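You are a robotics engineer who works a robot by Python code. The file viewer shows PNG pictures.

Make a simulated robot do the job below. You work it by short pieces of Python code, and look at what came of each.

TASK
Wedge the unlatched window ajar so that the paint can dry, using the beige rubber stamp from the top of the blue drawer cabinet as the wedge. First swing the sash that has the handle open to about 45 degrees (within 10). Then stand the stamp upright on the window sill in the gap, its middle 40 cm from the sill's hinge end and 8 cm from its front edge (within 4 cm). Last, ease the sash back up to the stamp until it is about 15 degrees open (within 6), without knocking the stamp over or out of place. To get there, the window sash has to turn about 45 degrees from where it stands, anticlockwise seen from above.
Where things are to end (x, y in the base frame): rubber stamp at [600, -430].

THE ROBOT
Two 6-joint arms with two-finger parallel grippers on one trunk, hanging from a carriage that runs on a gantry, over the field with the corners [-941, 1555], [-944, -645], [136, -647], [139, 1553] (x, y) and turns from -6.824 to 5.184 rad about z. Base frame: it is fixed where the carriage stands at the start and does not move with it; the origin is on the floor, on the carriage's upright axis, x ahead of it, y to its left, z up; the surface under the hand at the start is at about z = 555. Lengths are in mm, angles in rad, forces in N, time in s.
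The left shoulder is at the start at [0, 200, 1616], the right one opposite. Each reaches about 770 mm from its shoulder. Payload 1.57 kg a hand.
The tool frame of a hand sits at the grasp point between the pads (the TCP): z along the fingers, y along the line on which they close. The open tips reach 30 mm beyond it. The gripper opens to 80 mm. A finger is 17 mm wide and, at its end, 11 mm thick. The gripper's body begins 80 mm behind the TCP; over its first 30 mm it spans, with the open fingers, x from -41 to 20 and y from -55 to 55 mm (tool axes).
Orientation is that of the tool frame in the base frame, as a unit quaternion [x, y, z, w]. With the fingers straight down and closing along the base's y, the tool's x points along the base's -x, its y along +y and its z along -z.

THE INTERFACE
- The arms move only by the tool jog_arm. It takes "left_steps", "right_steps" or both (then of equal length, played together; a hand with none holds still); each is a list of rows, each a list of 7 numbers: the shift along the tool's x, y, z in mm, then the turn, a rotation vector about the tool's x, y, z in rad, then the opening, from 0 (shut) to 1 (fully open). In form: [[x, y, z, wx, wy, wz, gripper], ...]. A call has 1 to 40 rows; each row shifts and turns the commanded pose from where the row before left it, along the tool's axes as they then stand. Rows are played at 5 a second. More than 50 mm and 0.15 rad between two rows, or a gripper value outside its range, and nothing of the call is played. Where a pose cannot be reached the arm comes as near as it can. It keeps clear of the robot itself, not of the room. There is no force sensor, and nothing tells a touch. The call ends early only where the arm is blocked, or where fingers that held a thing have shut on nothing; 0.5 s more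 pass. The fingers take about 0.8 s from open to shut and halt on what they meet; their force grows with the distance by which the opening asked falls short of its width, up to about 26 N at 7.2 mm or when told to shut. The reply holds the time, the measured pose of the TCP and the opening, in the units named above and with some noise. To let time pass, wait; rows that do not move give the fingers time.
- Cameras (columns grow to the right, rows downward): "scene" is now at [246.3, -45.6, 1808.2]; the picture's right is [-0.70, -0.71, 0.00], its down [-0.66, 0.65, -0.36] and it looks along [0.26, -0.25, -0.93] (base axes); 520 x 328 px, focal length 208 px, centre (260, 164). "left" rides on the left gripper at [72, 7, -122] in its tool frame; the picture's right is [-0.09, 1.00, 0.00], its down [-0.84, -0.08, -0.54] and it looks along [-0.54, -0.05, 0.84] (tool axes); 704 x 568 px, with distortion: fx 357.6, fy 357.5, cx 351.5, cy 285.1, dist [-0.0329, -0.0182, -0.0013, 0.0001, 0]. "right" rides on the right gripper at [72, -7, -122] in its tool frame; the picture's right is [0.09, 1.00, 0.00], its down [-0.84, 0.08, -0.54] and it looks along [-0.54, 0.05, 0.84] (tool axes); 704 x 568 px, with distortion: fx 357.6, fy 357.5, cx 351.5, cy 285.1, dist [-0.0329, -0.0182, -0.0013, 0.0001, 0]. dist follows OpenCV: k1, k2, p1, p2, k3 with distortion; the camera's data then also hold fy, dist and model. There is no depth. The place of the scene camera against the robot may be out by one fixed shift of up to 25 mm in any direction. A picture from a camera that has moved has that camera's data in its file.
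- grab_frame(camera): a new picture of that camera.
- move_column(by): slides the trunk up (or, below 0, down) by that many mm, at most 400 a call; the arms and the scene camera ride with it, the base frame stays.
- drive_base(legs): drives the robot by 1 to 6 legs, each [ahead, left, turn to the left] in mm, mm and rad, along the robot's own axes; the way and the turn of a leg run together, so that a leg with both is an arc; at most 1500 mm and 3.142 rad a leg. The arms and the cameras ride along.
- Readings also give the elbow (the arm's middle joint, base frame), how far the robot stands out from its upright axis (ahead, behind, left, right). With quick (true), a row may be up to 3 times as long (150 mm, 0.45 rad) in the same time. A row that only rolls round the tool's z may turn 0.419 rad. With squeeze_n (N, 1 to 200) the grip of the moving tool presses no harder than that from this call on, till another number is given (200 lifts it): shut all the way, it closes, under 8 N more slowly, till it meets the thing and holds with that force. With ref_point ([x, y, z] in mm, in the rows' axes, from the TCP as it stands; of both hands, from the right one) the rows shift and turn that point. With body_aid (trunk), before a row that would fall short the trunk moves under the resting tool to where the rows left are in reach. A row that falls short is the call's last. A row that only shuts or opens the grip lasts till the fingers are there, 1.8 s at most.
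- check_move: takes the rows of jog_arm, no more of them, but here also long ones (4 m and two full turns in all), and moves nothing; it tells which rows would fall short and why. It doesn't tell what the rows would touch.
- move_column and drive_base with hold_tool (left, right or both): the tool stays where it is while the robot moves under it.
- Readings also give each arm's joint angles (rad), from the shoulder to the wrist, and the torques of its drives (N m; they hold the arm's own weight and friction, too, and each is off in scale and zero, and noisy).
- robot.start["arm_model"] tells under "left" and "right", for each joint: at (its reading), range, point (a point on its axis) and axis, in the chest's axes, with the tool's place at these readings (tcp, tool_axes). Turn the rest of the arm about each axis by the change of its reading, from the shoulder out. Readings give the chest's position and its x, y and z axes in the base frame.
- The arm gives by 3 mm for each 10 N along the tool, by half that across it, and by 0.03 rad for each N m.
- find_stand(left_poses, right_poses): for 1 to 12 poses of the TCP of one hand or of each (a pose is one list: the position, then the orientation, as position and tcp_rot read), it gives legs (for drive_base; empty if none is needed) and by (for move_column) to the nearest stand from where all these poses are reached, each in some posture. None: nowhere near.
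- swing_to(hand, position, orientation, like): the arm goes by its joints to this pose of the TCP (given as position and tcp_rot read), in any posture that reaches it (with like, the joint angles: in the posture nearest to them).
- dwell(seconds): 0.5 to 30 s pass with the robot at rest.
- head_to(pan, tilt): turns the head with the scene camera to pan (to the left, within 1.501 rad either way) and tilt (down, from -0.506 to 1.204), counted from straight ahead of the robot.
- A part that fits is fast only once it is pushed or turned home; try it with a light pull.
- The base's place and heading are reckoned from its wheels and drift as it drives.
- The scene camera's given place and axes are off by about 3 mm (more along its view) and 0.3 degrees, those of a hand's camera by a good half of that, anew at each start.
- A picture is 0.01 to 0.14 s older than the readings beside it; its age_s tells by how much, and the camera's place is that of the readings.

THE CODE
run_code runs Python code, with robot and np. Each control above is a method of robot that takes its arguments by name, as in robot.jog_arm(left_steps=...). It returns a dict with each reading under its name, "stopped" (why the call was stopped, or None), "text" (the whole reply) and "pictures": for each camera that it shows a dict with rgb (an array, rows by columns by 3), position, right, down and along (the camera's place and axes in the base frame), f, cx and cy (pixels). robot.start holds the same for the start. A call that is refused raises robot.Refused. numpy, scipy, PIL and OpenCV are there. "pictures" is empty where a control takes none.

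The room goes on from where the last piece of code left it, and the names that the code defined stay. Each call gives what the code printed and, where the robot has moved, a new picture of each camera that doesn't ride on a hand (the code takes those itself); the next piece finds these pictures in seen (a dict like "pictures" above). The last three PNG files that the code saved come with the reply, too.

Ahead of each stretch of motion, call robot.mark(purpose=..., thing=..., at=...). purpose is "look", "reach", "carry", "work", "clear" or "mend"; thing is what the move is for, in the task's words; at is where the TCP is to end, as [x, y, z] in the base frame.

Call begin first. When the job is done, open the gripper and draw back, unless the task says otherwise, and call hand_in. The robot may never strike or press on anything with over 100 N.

Request:
begin()

```text
The code runs in /workdir/runs/start0.
t: 0.0
left_position: [420.6, 200.3, 1000.0]
left_tcp_rot: [0.0, 0.969, 0.0, 0.248]
left_gripper_width: 79.8
left_joint angles: [0.0, 0.291, 0.0, 0.799, 0.0, -0.592, 0.0]
left_joint torques: [0.14, 8.46, -0.38, 2.83, -0.03, 0.64, 0.13]
left_elbow: [118.8, 200.2, 1335.8]
right_position: [321.0, -392.9, 999.8]
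right_tcp_rot: [0.0, 1.0, 0.0, 0.0]
right_gripper_width: 80.1
right_joint angles: [0.541, 0.611, 0.0, 0.349, 0.0, -0.96, -0.541]
right_joint torques: [0.05, 9.86, 0.62, 3.61, -0.13, 0.23, -0.02]
right_elbow: [173.6, -302.3, 1387.0]
trunk travel left (down, up): [-616.0, 20.0]
robot x, y, heading: [1.7, -5.1, 0.001]
stands out: [442.0, 94.0, 263.0, 447.0]
chest position: [-0.1, 0.2, 1615.8]
chest axes: [[1.0, 0.0, 0.0], [0.0, 1.0, 0.0], [0.0, 0.0, 1.0]]
head pan, tilt: [-0.777, 1.201]
at 0 s; pictures: scene
```

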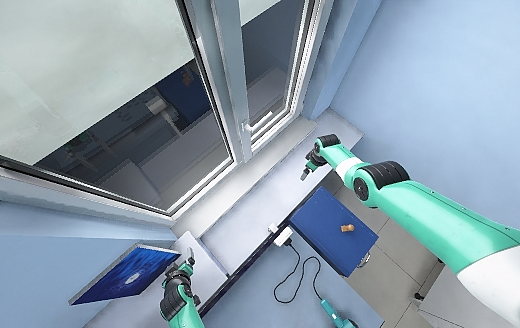

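```python
from PIL import Image
import cv2, json
print({k:(v if k not in('pictures',) else list(v.keys())) for k,v in robot.start.items()})
def save(p,name,s=1):
    im=Image.fromarray(p['rgb'].astype(np.uint8))
    if s!=1: im=im.resize((int(im.width*s),int(im.height*s)),Image.LANCZOS)
    im.save(name)
P={}
for c in ['scene','left','right']:
    r=robot.grab_frame(camera=c)
    p=r['pictures'][c]; P[c+'0']=p
    print(c,{k:v for k,v in p.items() if k!='rgb'})
    save(p,c+'0.png',3 if c=='scene' else 1.5)
```

```text
{'stopped': None, 'text': 't: 0.0\nleft_position: [420.6, 200.3, 1000.0]\nleft_tcp_rot: [0.0, 0.969, 0.0, 0.248]\nleft_gripper_width: 79.8\nleft_joint angles: [0.0, 0.291, 0.0, 0.799, 0.0, -0.592, 0.0]\nleft_joint torques: [0.14, 8.46, -0.38, 2.83, -0.03, 0.64, 0.13]\nleft_elbow: [118.8, 200.2, 1335.8]\nright_position: [321.0, -392.9, 999.8]\nright_tcp_rot: [0.0, 1.0, 0.0, 0.0]\nright_gripper_width: 80.1\nright_joint angles: [0.541, 0.611, 0.0, 0.349, 0.0, -0.96, -0.541]\nright_joint torques: [0.05, 9.86, 0.62, 3.61, -0.13, 0.23, -0.02]\nright_elbow: [173.6, -302.3, 1387.0]\ntrunk travel left (down, up): [-616.0, 20.0]\nrobot x, y, heading: [1.7, -5.1, 0.001]\nstands out: [442.0, 94.0, 263.0, 447.0]\nchest position: [-0.1, 0.2, 1615.8]\nchest axes: [[1.0, 0.0, 0.0], [0.0, 1.0, 0.0], [0.0, 0.0, 1.0]]\nhead pan, tilt: [-0.777, 1.201]', 't': 0.0, 'left_position': [420.6, 200.3, 1000.0], 'left_tcp_rot': [0.0, 0.969, 0.0, 0.248], 'left_gripper_width': 79.8, 'left_joint angles': [0.0, 0.291, 0.0, 0.799, 0.0, -0.592, 0.0], 'left_joint torques': [0.14, 8.46, -0.38, 2.83, -0.03, 0.64, 0.13], 'left_elbow': [118.8, 200.2, 1335.8], 'right_position': [321.0, -392.9, 999.8], 'right_tcp_rot': [0.0, 1.0, 0.0, 0.0], 'right_gripper_width': 80.1, 'right_joint angles': [0.541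, 0.611, 0.0, 0.349, 0.0, -0.96, -0.541], 'right_joint torques': [0.05, 9.86, 0.62, 3.61, -0.13, 0.23, -0.02], 'right_elbow': [173.6, -302.3, 1387.0], 'trunk travel left (down, up)': [-616.0, 20.0], 'robot x, y, heading': [1.7, -5.1, 0.001], 'stands out': [442.0, 94.0, 263.0, 447.0], 'chest position': [-0.1, 0.2, 1615.8], 'chest axes': [[1.0, 0.0, 0.0], [0.0, 1.0, 0.0], [0.0, 0.0, 1.0]], 'head pan, tilt': [-0.777, 1.201], 'pictures': ['scene', 'right', 'left'], 'arm_model': {'left': {'at': [0.0, 0.29095, 0.0, 0.80006, -0.00017, -0.59097, 0.00017], 'range': [[-1.8675, 1.8675], [-1.15192, 2.16421], [0.0, 0.0], [0.03491, 2.56563], [-2.86234, 2.86234], [-0.95993, 2.00713], [-3.00197, 3.00197]], 'point': [[0.0, 199.6, 95.2], [0.0, 199.6, 0.0], [26.1, 199.6, -87.0], [118.9, 199.6, -280.6], [170.2, 199.6, -344.9], [312.1, 199.6, -418.7], [345.6, 199.6, -480.1]], 'axis': [[0.0, 0.0, 1.0], [-0.0001, -1.0, 0.0], [0.0, 0.0, 0.0], [-0.0001, -1.0, 0.0], [-0.8871, 0.0, 0.4616], [-0.0001, -1.0, -0.0002], [-0.4794, -0.0001, 0.8776]], 'slides': [False, False, False, False, False, False, False], 'tcp': [419.9, 199.6, -616.2], 'tool_axes': [[-0.8776, 0.0, -0.4794], [0.0, 1.0, 0.0001], [0.4794, 0.0001, -0.8776]]}, 'right': {'at': [0.5407, 0.61017, 0.0, 0.34994, -0.00017, -0.95993, -0.5407], 'range': [[-1.8675, 1.8675], [-1.15192, 2.16421], [0.0, 0.0], [0.03491, 2.56563], [-2.86234, 2.86234], [-0.95993, 2.00713], [-3.00197, 3.00197]], 'point': [[0.0, -199.6, 95.2], [0.0, -199.6, 0.0], [44.6, -226.4, -74.5], [172.3, -303.0, -229.1], [208.7, -324.8, -299.6], [321.0, -392.3, -391.3], [321.0, -392.3, -461.3]], 'axis': [[0.0, 0.0, -1.0], [-0.5147, -0.8574, 0.0], [0.0, 0.0, 0.0], [-0.5147, -0.8574, 0.0], [0.7023, -0.4216, -0.5735], [-0.5147, -0.8574, 0.0001], [0.0, -0.0001, -1.0]], 'slides': [False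, False, False, False, False, False, False], 'tcp': [321.0, -392.3, -616.3], 'tool_axes': [[-1.0, 0.0, 0.0], [0.0, 1.0, -0.0001], [0.0, -0.0001, -1.0]]}}}
scene {'position': array([ 246.3,  -45.6, 1808.2]), 'right': array([-0.7013, -0.7129,  0.    ]), 'down': array([-0.6644,  0.6536, -0.3624]), 'along': array([ 0.2583, -0.2541, -0.932 ]), 'f': 207.7, 'cx': 260.0, 'cy': 164.0, 'age_s': 0.04}
left {'position': array([ 298.4,  206.1, 1073.9]), 'right': array([0.08  , 0.9958, 0.0448]), 'down': array([ 0.4751, -0.0776,  0.8764]), 'along': array([ 0.8762, -0.0488, -0.4793]), 'f': 357.6, 'cx': 351.5, 'cy': 285.1, 'fy': 357.5, 'dist': array([-0.0329, -0.0182, -0.0013,  0.0001,  0.    ]), 'model': 'radial', 'age_s': 0.025}
right {'position': array([ 249.7, -398.1, 1120.1]), 'right': array([-9.400e-02,  9.955e-01, -1.000e-04]), 'down': array([0.8368, 0.0791, 0.5418]), 'along': array([ 0.5394,  0.0509, -0.8405]), 'f': 357.6, 'cx': 351.5, 'cy': 285.1, 'fy': 357.5, 'dist': array([-0.0329, -0.0182, -0.0013,  0.0001,  0.    ]), 'model': 'radial', 'age_s': 0.04}
at 0 s; pictures: scene0.png, left0.png, right0.png
```

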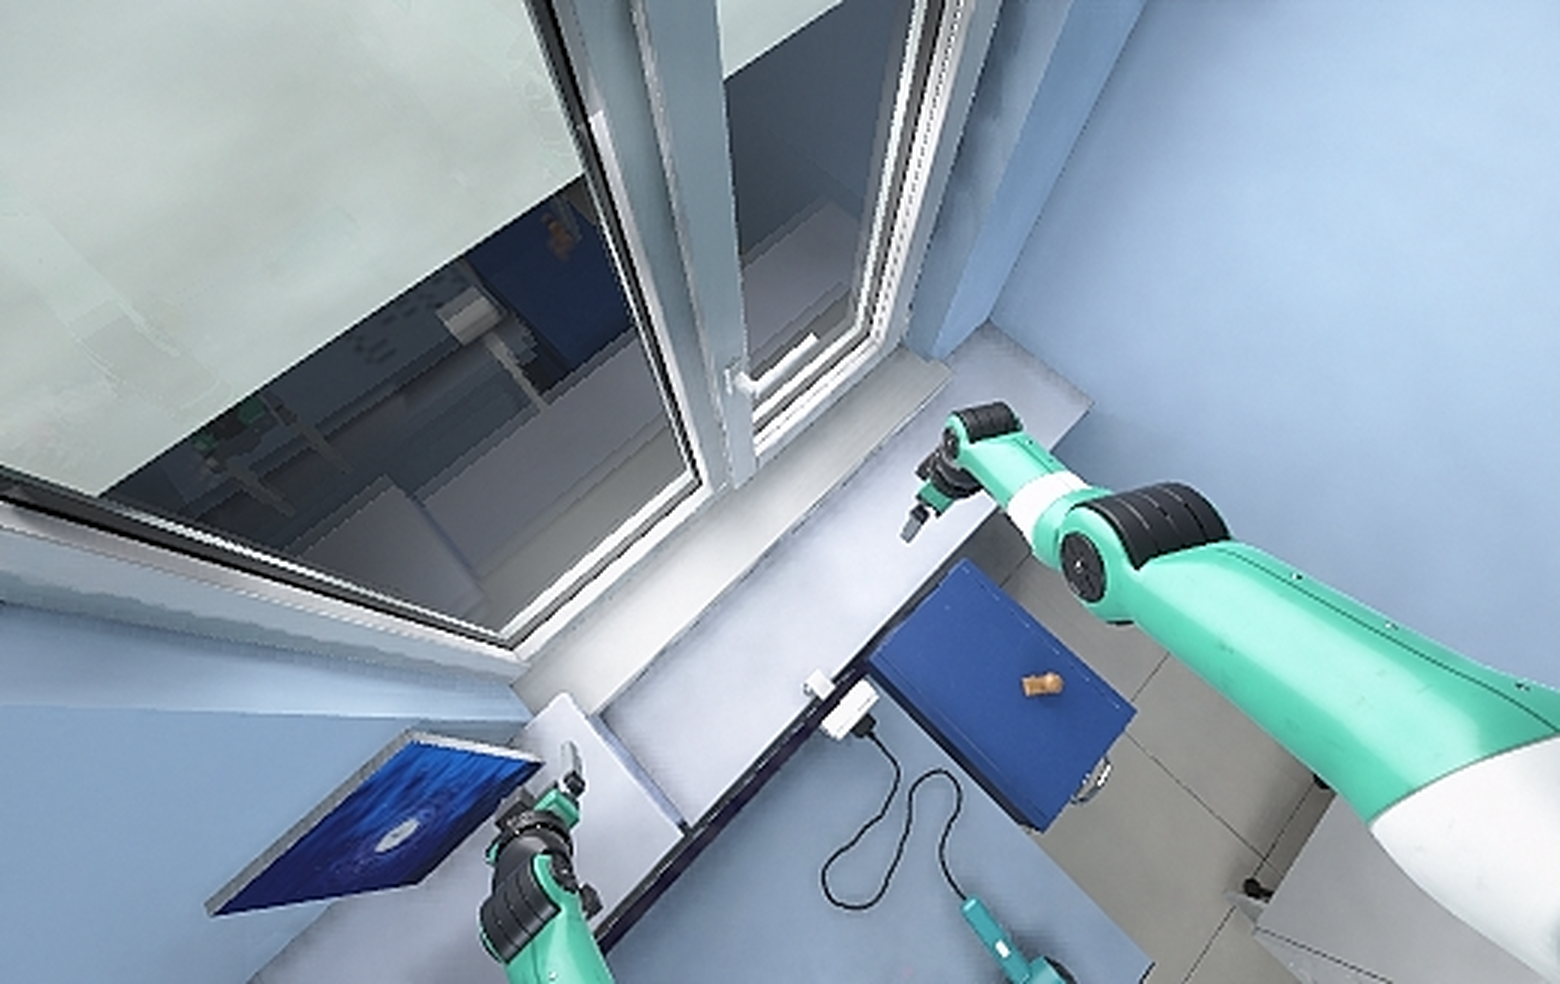

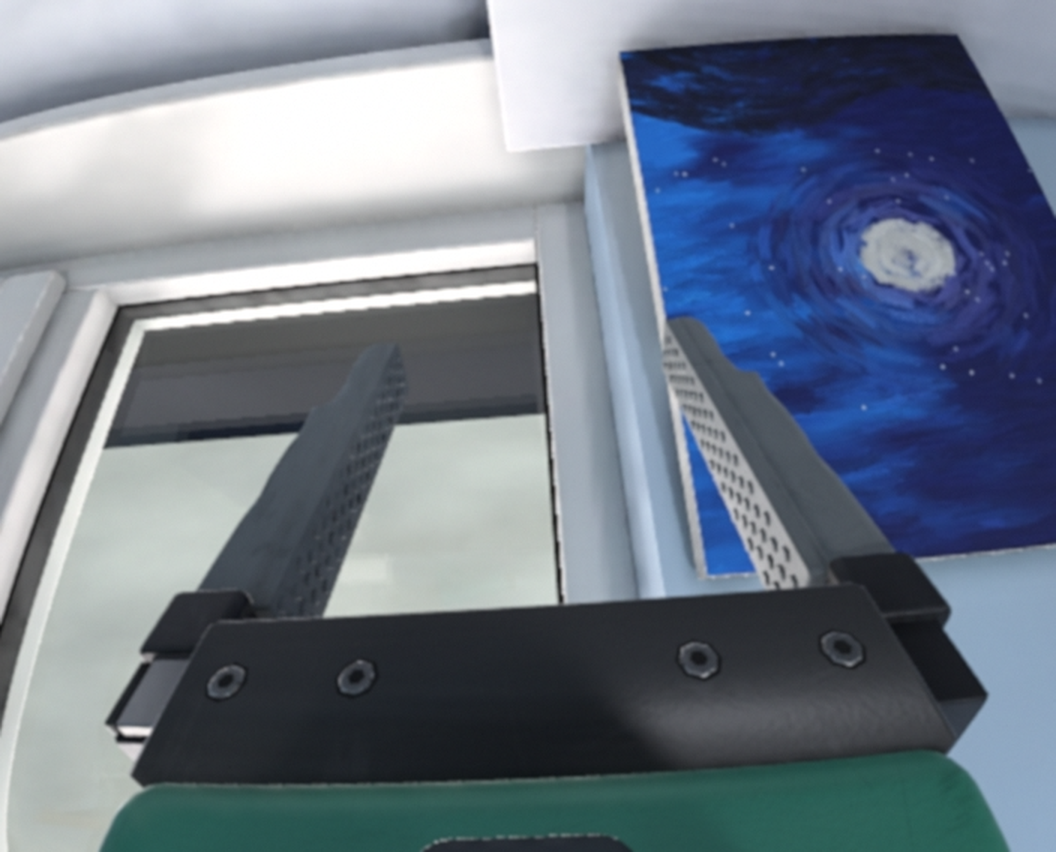

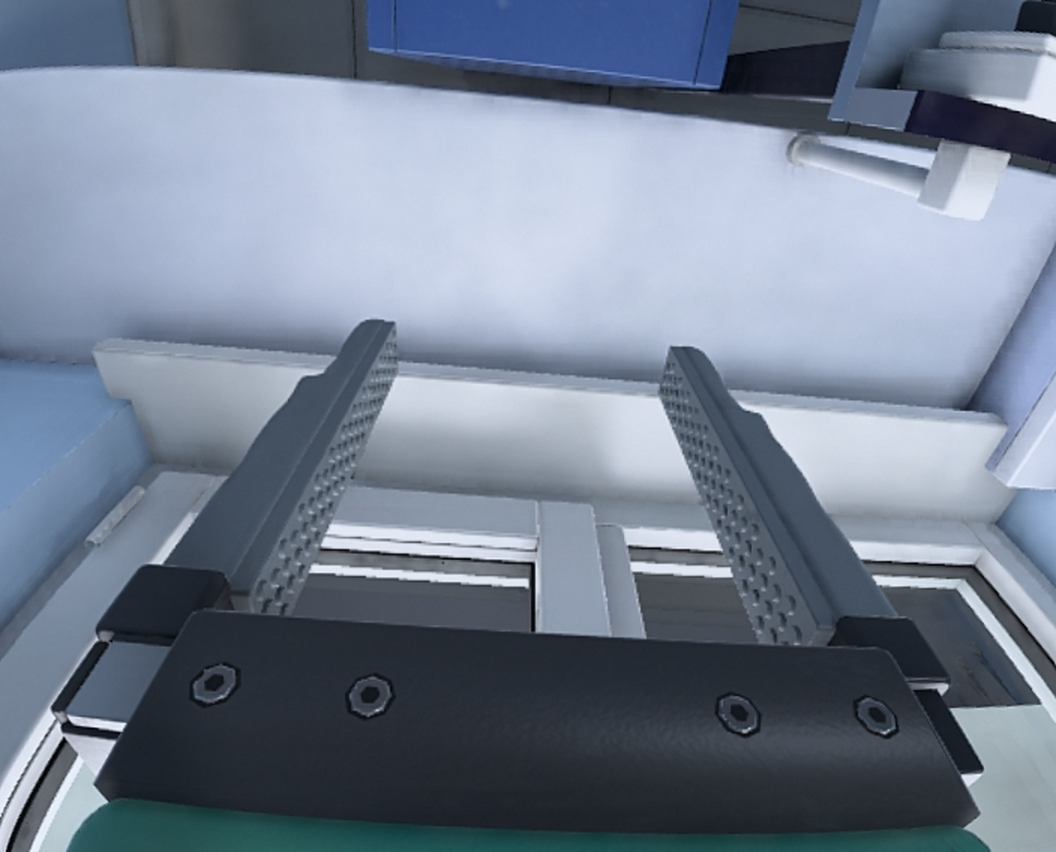

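```python
from scipy.spatial.transform import Rotation as Rot
from PIL import ImageDraw
np.set_printoptions(precision=3,suppress=True,linewidth=160)
def Kof(p):
    return np.array([[p['f'],0,p['cx']],[0,p.get('fy',p['f']),p['cy']],[0,0,1.]]), np.array(p.get('dist',np.zeros(5)),float)
def Rof(p): return np.stack([p['right'],p['down'],p['along']],1).astype(float)
def ray(p,u,v):
    K,d=Kof(p)
    xy=cv2.undistortPoints(np.array([[[u,v]]],float),K,d)[0,0]
    w=Rof(p)@np.array([xy[0],xy[1],1.]); return np.array(p['position'],float), w/np.linalg.norm(w)
def proj(p,X):
    X=np.atleast_2d(np.array(X,float)); K,d=Kof(p)
    c=(X-p['position'])@Rof(p)
    uv,_=cv2.projectPoints(c,np.zeros(3),np.zeros(3),K,d); return uv[:,0]
def hit(p,u,v,ax,val):
    o,w=ray(p,u,v); return o+w*(val-o[ax])/w[ax]
def tri(*obs):
    A=np.zeros((3,3));b=np.zeros(3);rs=[]
    for p,u,v in obs:
        o,w=ray(p,u,v);M=np.eye(3)-np.outer(w,w);A+=M;b+=M@o;rs.append((o,M))
    X=np.linalg.solve(A,b); return X,[round(float(np.linalg.norm(M@(X-o))),1) for o,M in rs]
def crop(p,box,s,name,grid=10,pts=None):
    x0,y0,x1,y1=box
    im=Image.fromarray(p['rgb'].astype(np.uint8)).crop(box).resize((int((x1-x0)*s),int((y1-y0)*s)),Image.BICUBIC)
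    d=ImageDraw.Draw(im)
    for x in range(int(np.ceil(x0/grid))*grid,x1,grid):
        X=(x-x0+.5)*s; d.line([X,0,X,8],fill=(255,0,0)); d.text((X+2,8),str(x),fill=(255,0,0))
        for y in range(int(np.ceil(y0/grid))*grid,y1,grid):
            Y=(y-y0+.5)*s; d.ellipse([X-1,Y-1,X+1,Y+1],fill=(255,0,0))
    for y in range(int(np.ceil(y0/grid))*grid,y1,grid):
        Y=(y-y0+.5)*s; d.line([0,Y,8,Y],fill=(255,0,0)); d.text((10,Y-5),str(y),fill=(255,0,0))
    if pts is not None:
        for u,v in pts:
            X=(u-x0+.5)*s;Y=(v-y0+.5)*s; d.ellipse([X-3,Y-3,X+3,Y+3],outline=(255,255,0))
    im.save(name)
crop(P['scene0'],(215,85,335,185),10,'a.png')
crop(P['scene0'],(280,175,390,285),9,'b.png')
crop(P['scene0'],(140,180,260,290),9,'c.png')
```

```text
at 0 s; pictures: a.png, b.png, c.png
```

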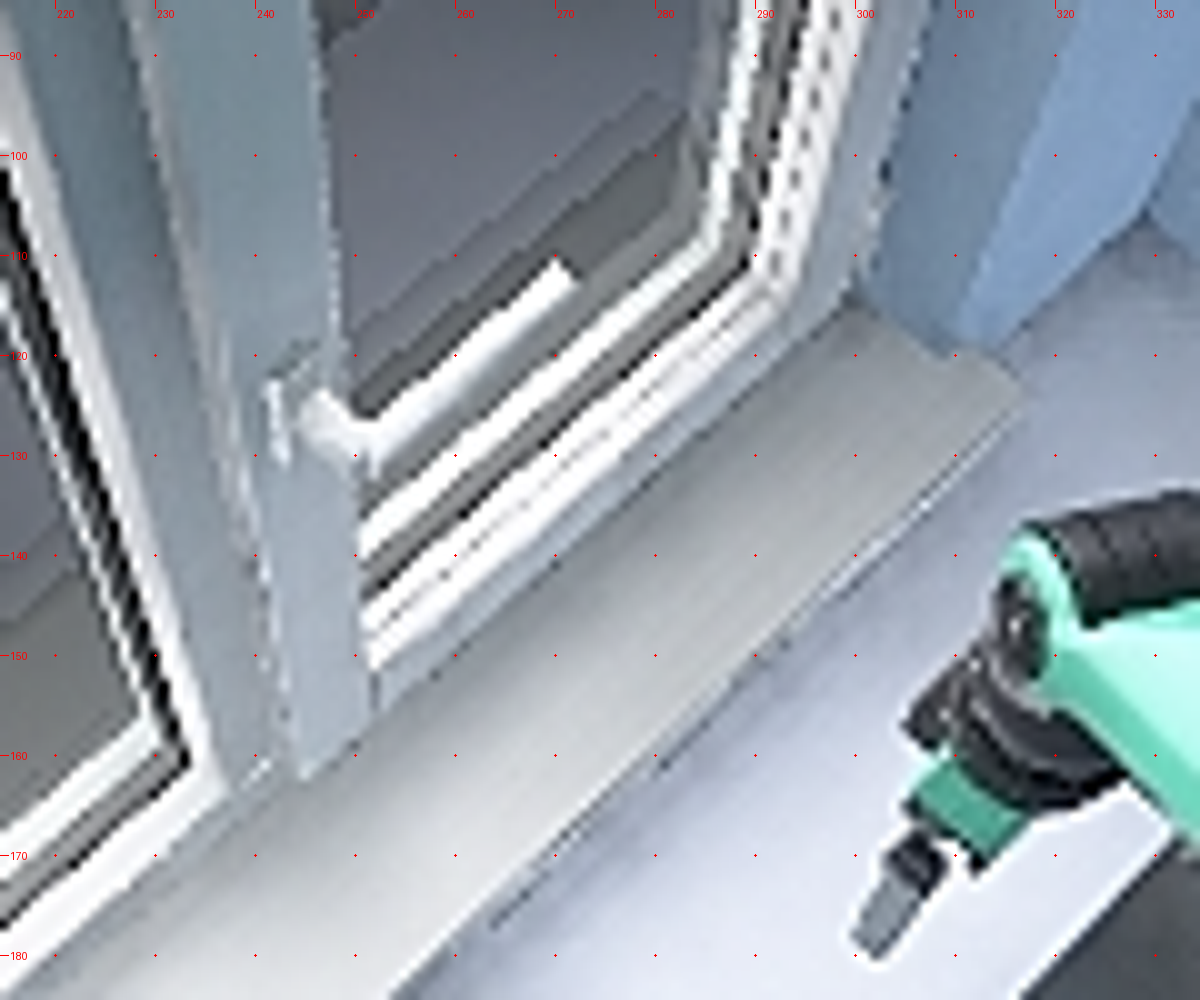

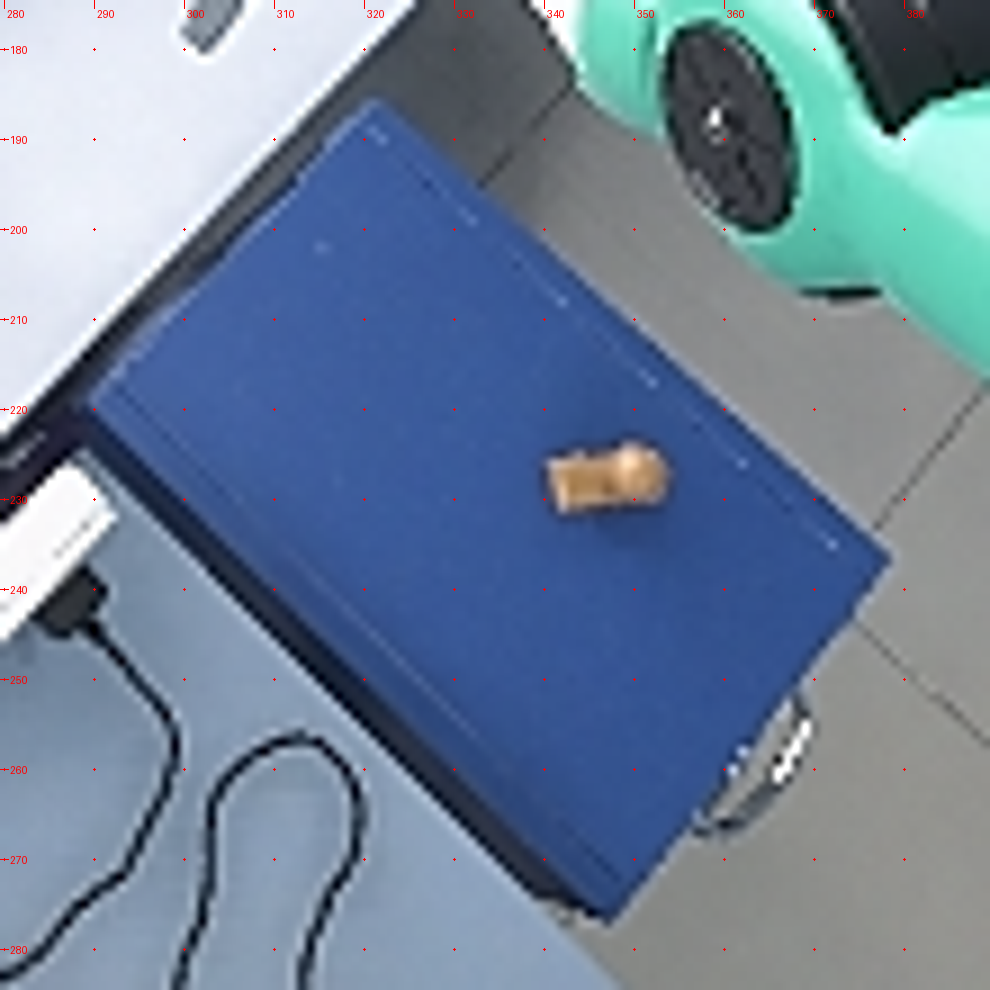

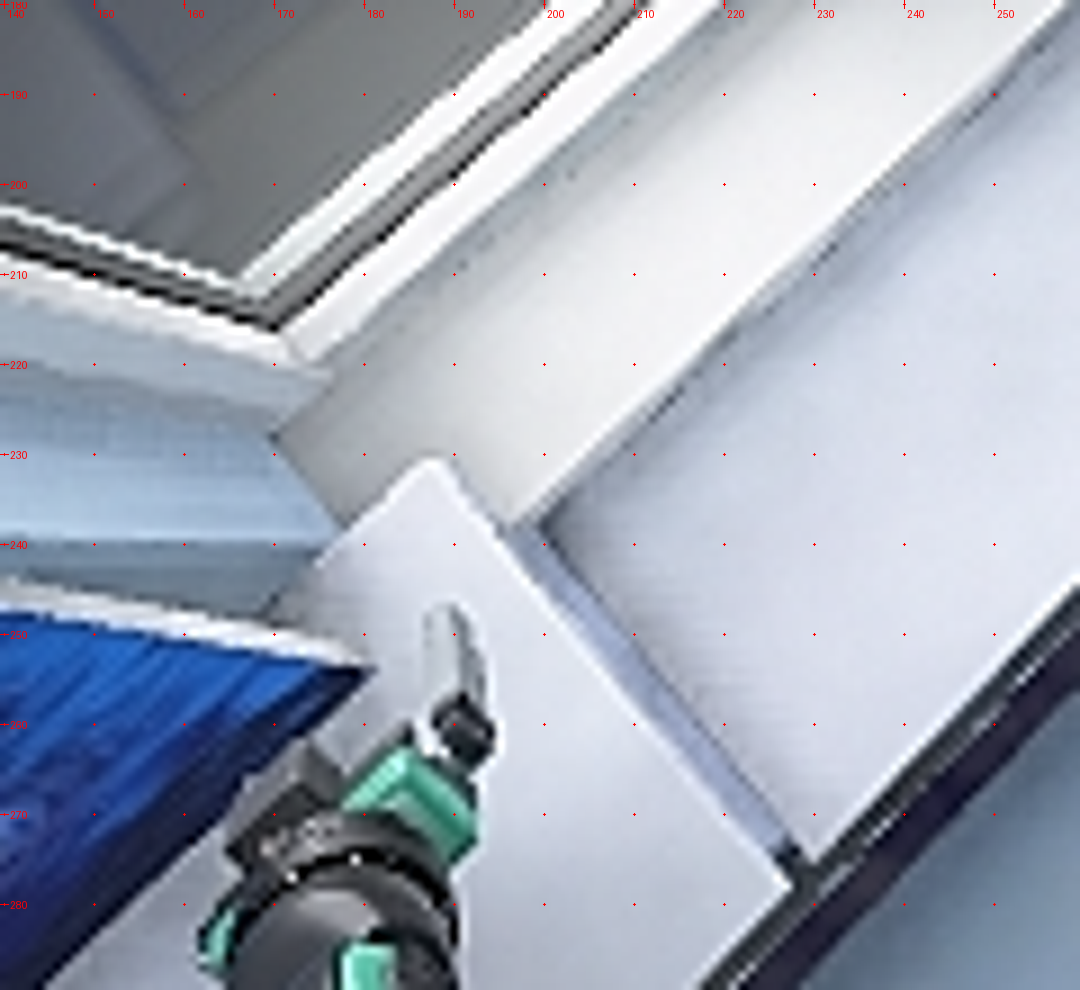

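```python
crop(P['right0'],(30,200,190,400),6,'a.png')
crop(P['right0'],(320,310,460,440),8,'b.png')
crop(P['right0'],(570,240,704,410),7,'c.png')
```

```text
at 0 s; pictures: a.png, b.png, c.png
```

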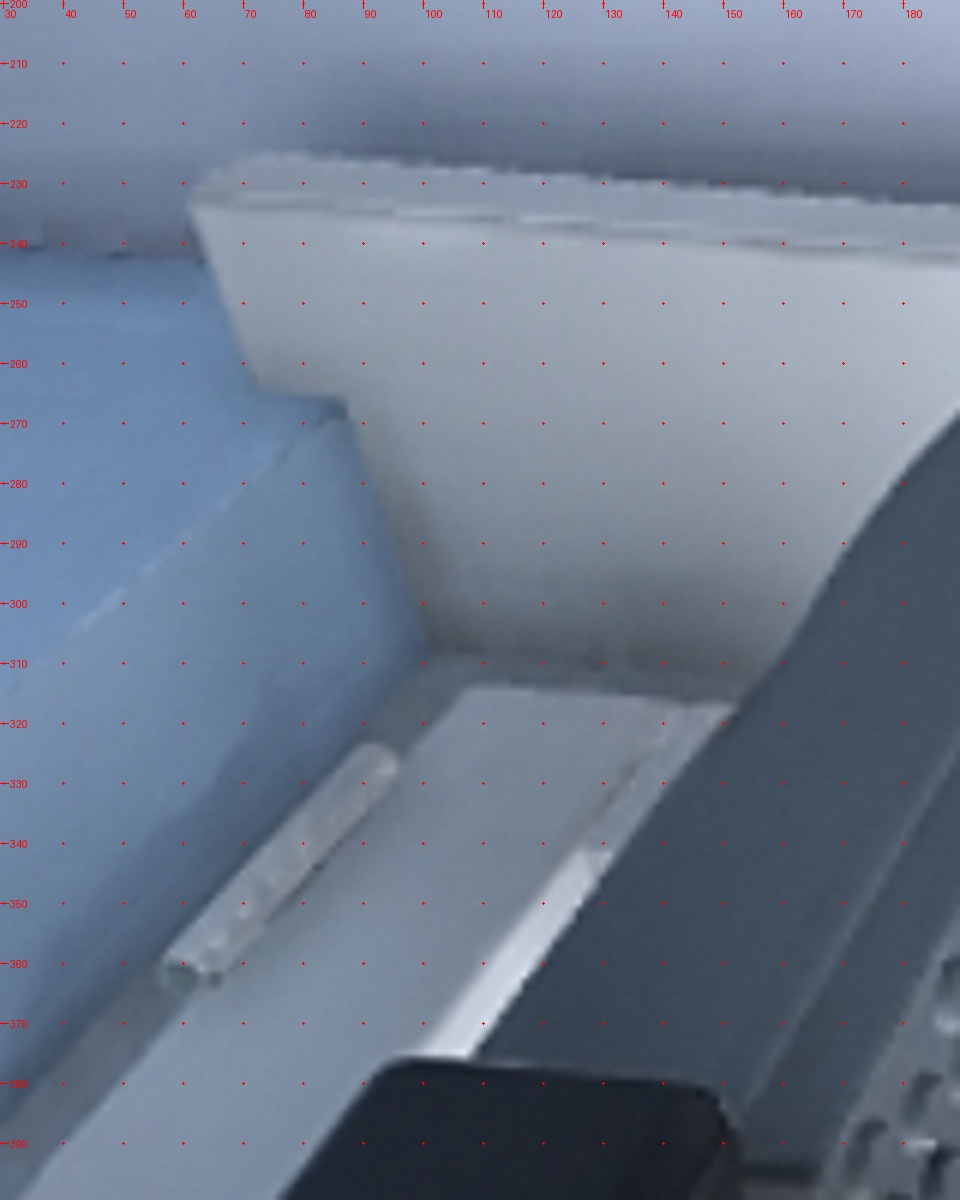

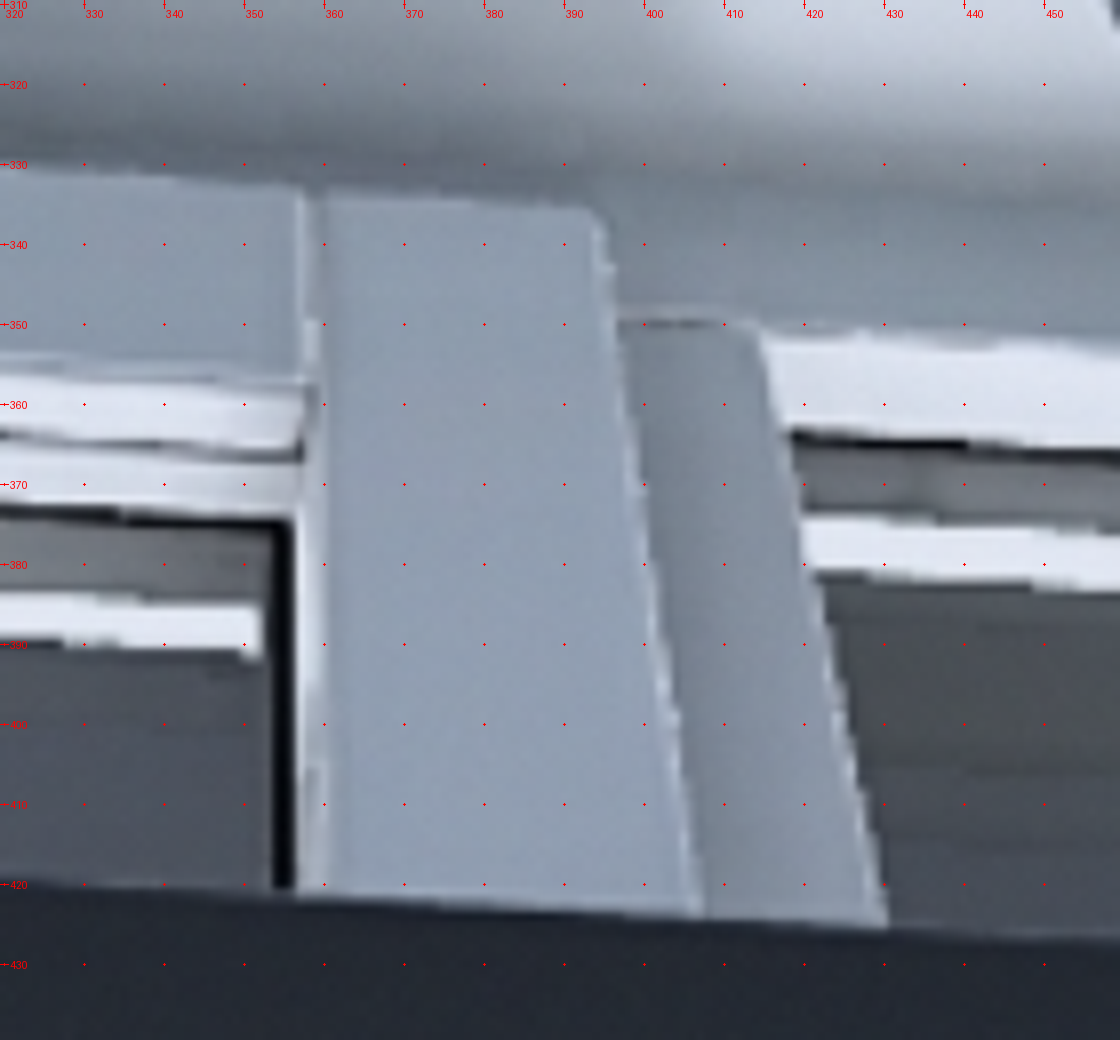

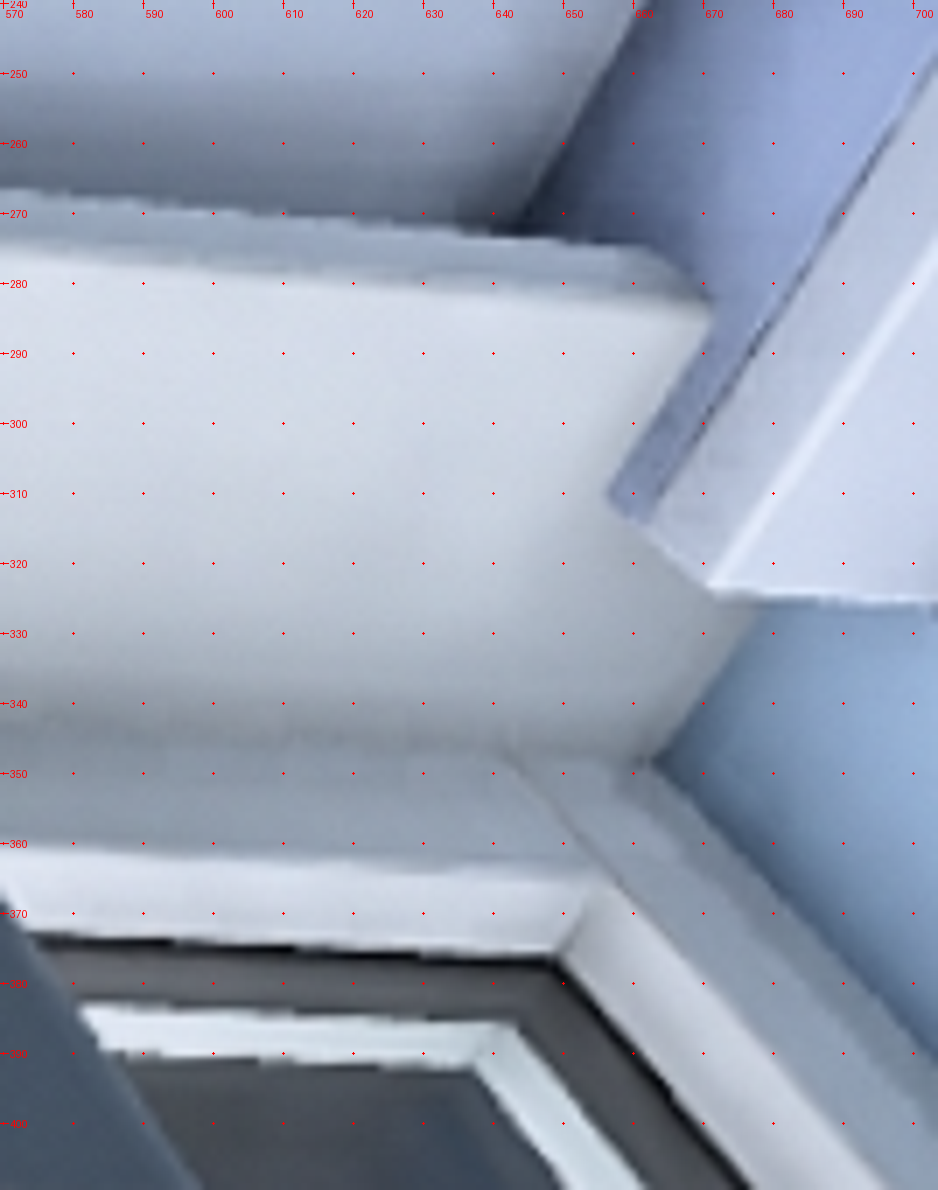

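```python
crop(P['left0'],(0,150,130,260),8,'a.png')
crop(P['left0'],(310,10,440,210),6,'b.png')
crop(P['right0'],(220,0,520,90),4,'c.png')
```

```text
at 0 s; pictures: a.png, b.png, c.png
```

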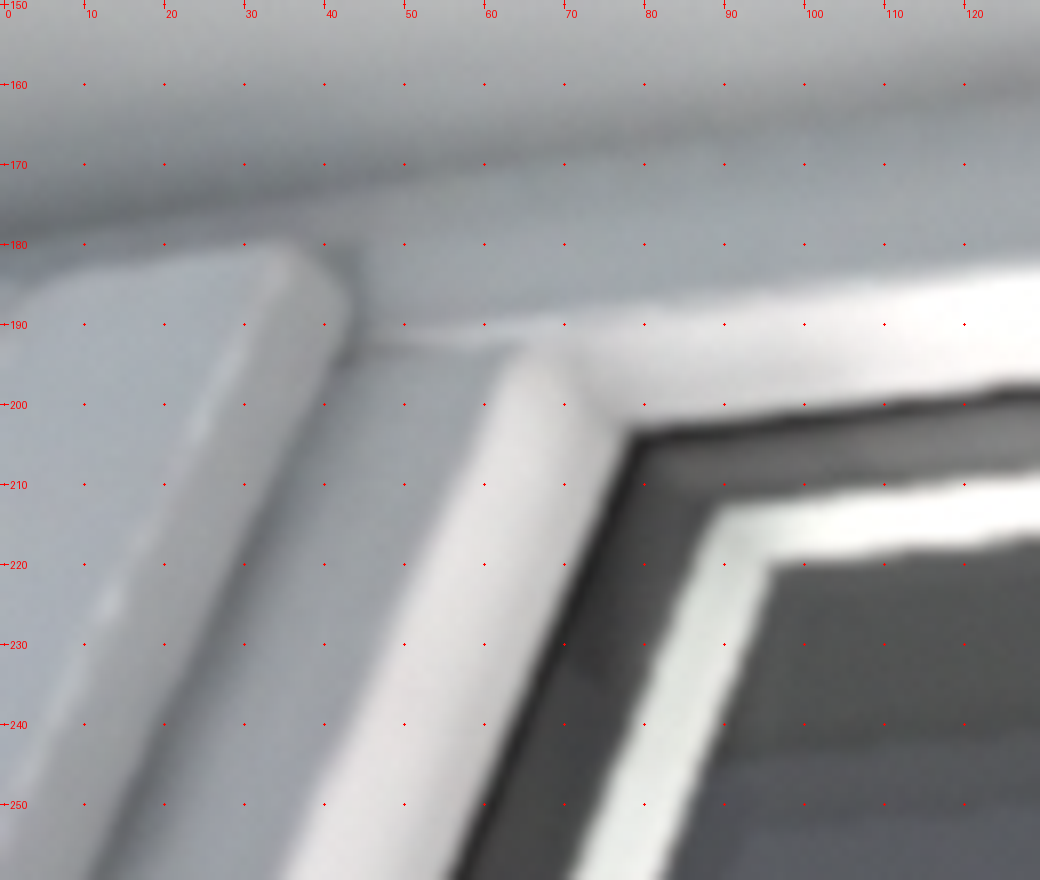

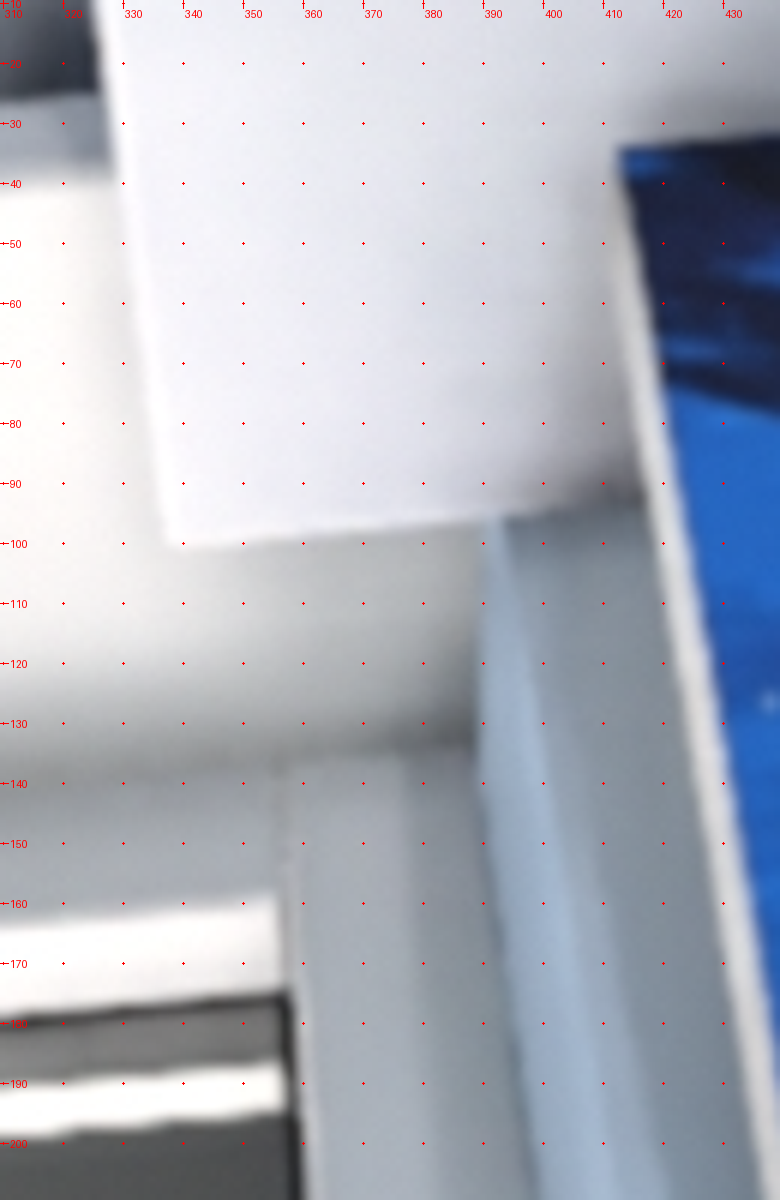

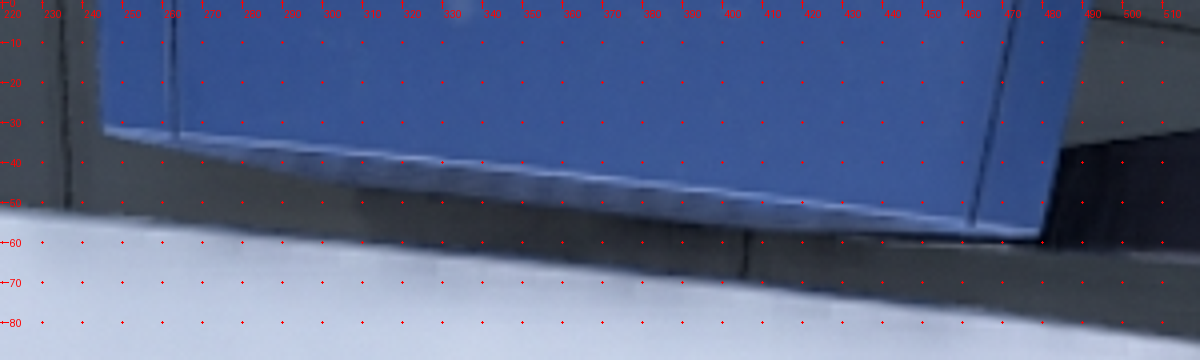

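```python
S,L,R=P['scene0'],P['left0'],P['right0']
pts={
'sashBL':[(R,394.5,335.5),(L,35,179.5),(S,244.3,162.6)],
'shelf':[(R,670.5,323.5),(L,337.3,101),(S,187.5,230)],
'gasketL':[(R,648.5,376.5),(L,357.5,174.5),(S,170,216.5)],
'sillBackL':[(R,662.5,348.5),(L,389,133.5),(S,169.5,228)],
'sillFR':[(R,61,233),(S,316.7,124)],
'sillBackR':[(R,100.5,308),(S,299.8,114.3)],
'cab1':[(R,245,31.5),(S,321,185.5)],
'cab2':[(R,479.5,57.5),(S,289.3,219.5)],
}
for k,o in pts.items():
    print(k,tri(*o), tri(*o[:2]) if len(o)==3 else '')
from scipy.optimize import least_squares
def res(sh):
    out=[]
    S2=dict(S);S2['position']=S['position']+sh
    for k,o in pts.items():
        o2=[(S2 if p is S else p,u,v) for p,u,v in o]
        X,_=tri(*o2)
        for p,u,v in o2: out+=list(proj(p,X)[0]-[u,v])
    return np.r_[out,sh/15]
s=least_squares(res,np.zeros(3));print(s.x,s.fun)
print(proj(S,[[321,-392.9+45,970],[420.6+14.4,200.3-45,1000-26.3]]))
```

```text
sashBL (array([ 637.604, -292.188,  661.804]), [3.2, 3.7, 6.0]) (array([ 638.865, -288.708,  661.252]), [0.8, 0.8])
shelf (array([569.113, 180.393, 663.804]), [0.7, 5.5, 5.8]) (array([573.211, 184.799, 661.065]), [1.1, 1.1])
gasketL (array([685.264, 199.782, 674.53 ]), [1.1, 2.5, 2.6]) (array([688.34 , 201.827, 672.89 ]), [0.3, 0.3])
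sillBackL (array([655.969, 249.701, 626.129]), [1.2, 3.9, 4.0]) (array([660.198, 253.532, 623.144]), [0.5, 0.5])
sillFR (array([ 515.751, -833.418,  621.192]), [3.1, 3.1]) 
sillBackR (array([ 633.143, -785.795,  654.785]), [5.6, 5.6]) 
cab1 (array([ 230.639, -515.369,  656.365]), [3.9, 3.9]) 
cab2 (array([ 229.69 , -250.556,  636.002]), [4.1, 4.1]) 
[ 6.892  6.824 -2.342] [-0.782  0.908  0.182  0.009  0.059  0.342 -0.23   0.552 -0.968 -1.114 -0.249  0.143  0.107  0.304  0.958 -0.088  0.295 -0.145 -0.037  0.287 -0.003 -0.377
 -0.013  0.016  1.257  0.349  0.259 -0.086 -0.766 -0.03  -0.147  0.114  0.013 -0.08  -0.001  0.007  0.094 -0.487 -0.067 -0.051  0.459  0.455 -0.156]
[[298.619 177.388]
 [186.193 246.593]]
at 0 s; pictures: none, as the robot has not moved
```

```python
SH=s.x.copy()
def fixS(p):
    q=dict(p);q['position']=np.array(p['position'])+SH;return q
S2=fixS(S)
for k,o in pts.items():
    print(k,tri(*[(S2 if p is S else p,u,v) for p,u,v in o]))
print('rose',hit(S2,245,125.5,0,638),hit(S2,245.7,125.3,0,628))
print('rose corners',hit(S2,241.3,122.5,0,638),hit(S2,242.8,131.5,0,638),hit(S2,246,119,0,638))
for z in (980,1000,1020,1040,1060):
    print(z,'neck',hit(S2,246,125.3,2,z),'elbow',hit(S2,251.3,128.7,2,z),'tip',hit(S2,271,111.5,2,z))
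print('sash BR',hit(R,107.5,314,0,638),'hinge',hit(R,92,326,0,634),hit(R,60,361,0,634))
print('sill',[hit(R,u,v,2,623) for u,v in [(61,233),(72,264),(87,266),(100.5,308),(671,283),(657,310)]])
print('stamp',hit(S2,342,228.5,2,645),[hit(S2,350,227,2,z) for z in (690,700,710,720,730)])
print('cab',[hit(S2,u,v,2,645) for u,v in [(321,185.5),(289.3,219.5),(378.5,236.5),(347.5,277)]])
```

```text
sashBL (array([ 640.457, -289.694,  660.639]), [2.0, 0.3, 2.0])
shelf (array([572.625, 183.738, 661.552]), [1.0, 1.7, 1.3])
gasketL (array([689.367, 203.243, 672.207]), [0.6, 1.4, 1.6])
sillBackL (array([660.19 , 253.522, 623.151]), [0.5, 0.5, 0.0])
sillFR (array([ 522.402, -836.617,  611.292]), [1.7, 1.7])
sillBackR (array([ 642.564, -790.127,  642.954]), [1.2, 1.2])
cab1 (array([ 233.016, -525.991,  612.454]), [0.1, 0.1])
cab2 (array([ 232.788, -246.008,  621.38 ]), [0.5, 0.5])
rose [ 638.    -327.106 1035.693] [ 628.    -323.379 1053.006]
rose corners [ 638.    -310.322 1077.584] [ 638.    -310.978 1004.553] [ 638.    -336.383 1075.24 ]
980 neck [ 663.379 -351.961  980.   ] elbow [ 633.284 -356.935  980.   ] tip [ 635.559 -487.934  980.   ]
1000 neck [ 653.445 -344.377 1000.   ] elbow [ 624.079 -349.23  1000.   ] tip [ 626.299 -477.057 1000.   ]
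1020 neck [ 643.511 -336.792 1020.   ] elbow [ 614.874 -341.525 1020.   ] tip [ 617.039 -466.179 1020.   ]
1040 neck [ 633.578 -329.208 1040.   ] elbow [ 605.67 -333.82 1040.  ] tip [ 607.779 -455.302 1040.   ]
1060 neck [ 623.644 -321.623 1060.   ] elbow [ 596.465 -326.116 1060.   ] tip [ 598.52  -444.424 1060.   ]
sash BR [ 638.    -764.423  662.277] hinge [ 634.    -767.512  698.766] [ 634.    -767.944  775.818]
sill [array([ 515.659, -828.381,  623.   ]), array([ 571.429, -828.282,  623.   ]), array([ 572.933, -803.205,  623.   ]), array([ 658.905, -805.036,  623.   ]), array([513.542, 179.031, 623.   ]), array([570.893, 185.582, 623.   ])]
stamp [   3.25  -408.392  645.   ] [array([ -11.455, -429.419,  690.   ]), array([  -9.083, -425.919,  700.   ]), array([  -6.712, -422.418,  710.   ]), array([  -4.34 , -418.917,  720.   ]), array([  -1.968, -415.416,  730.   ])]
cab [array([ 233.505, -512.711,  645.   ]), array([ 232.694, -241.894,  645.   ]), array([-156.68 , -513.305,  645.   ]), array([-156.609, -243.194,  645.   ])]
at 0 s; pictures: none, as the robot has not moved
```

```python
crop(P['right0'],(510,0,704,170),6,'a.png')
crop(P['scene0'],(245,200,315,270),14,'b.png')
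# plan view of the scene picture at a given height
def plan(p,z,x0=-900,x1=800,y0=-1300,y1=700,sc=0.6,name='c.png'):
    xs=np.arange(x1,x0,-1/sc);ys=np.arange(y1,y0,-1/sc)
    X,Y=np.meshgrid(xs,ys,indexing='ij');W=np.stack([X,Y,0*X+z],-1).reshape(-1,3)
    c=(W-p['position'])@Rof(p);K,d=Kof(p)
    a=c[:,0]/c[:,2];b=c[:,1]/c[:,2];r2=a*a+b*b;k=1+d[0]*r2+d[1]*r2*r2
    u=K[0,0]*(a*k+2*d[2]*a*b+d[3]*(r2+2*a*a))+K[0,2];v=K[1,1]*(b*k+d[2]*(r2+2*b*b)+2*d[3]*a*b)+K[1,2]
    bad=(c[:,2]<=0)|((r2>2.2)&(abs(d[0])>0));u[bad]=-10
    im=cv2.remap(p['rgb'].astype(np.uint8),u.reshape(X.shape).astype(np.float32),v.reshape(X.shape).astype(np.float32),cv2.INTER_CUBIC)
    im=Image.fromarray(im);dr=ImageDraw.Draw(im)
    g=100 if sc<1.5 else (50 if sc<3 else 10)
    for x in range(int(np.ceil(x0/g))*g,x1,g):
        dr.text((2,(x1-x)*sc-5),str(x),fill=(255,0,0))
        for y in range(int(np.ceil(y0/g))*g,y1,g):
            dr.ellipse([(y1-y)*sc-1,(x1-x)*sc-1,(y1-y)*sc+1,(x1-x)*sc+1],fill=(255,0,0))
    for y in range(int(np.ceil(y0/g))*g,y1,g): dr.text(((y1-y)*sc-8,2),str(y),fill=(255,0,0))
    im.save(name)
plan(S2,620)
```

```text
at 0 s; pictures: a.png, b.png, c.png
```

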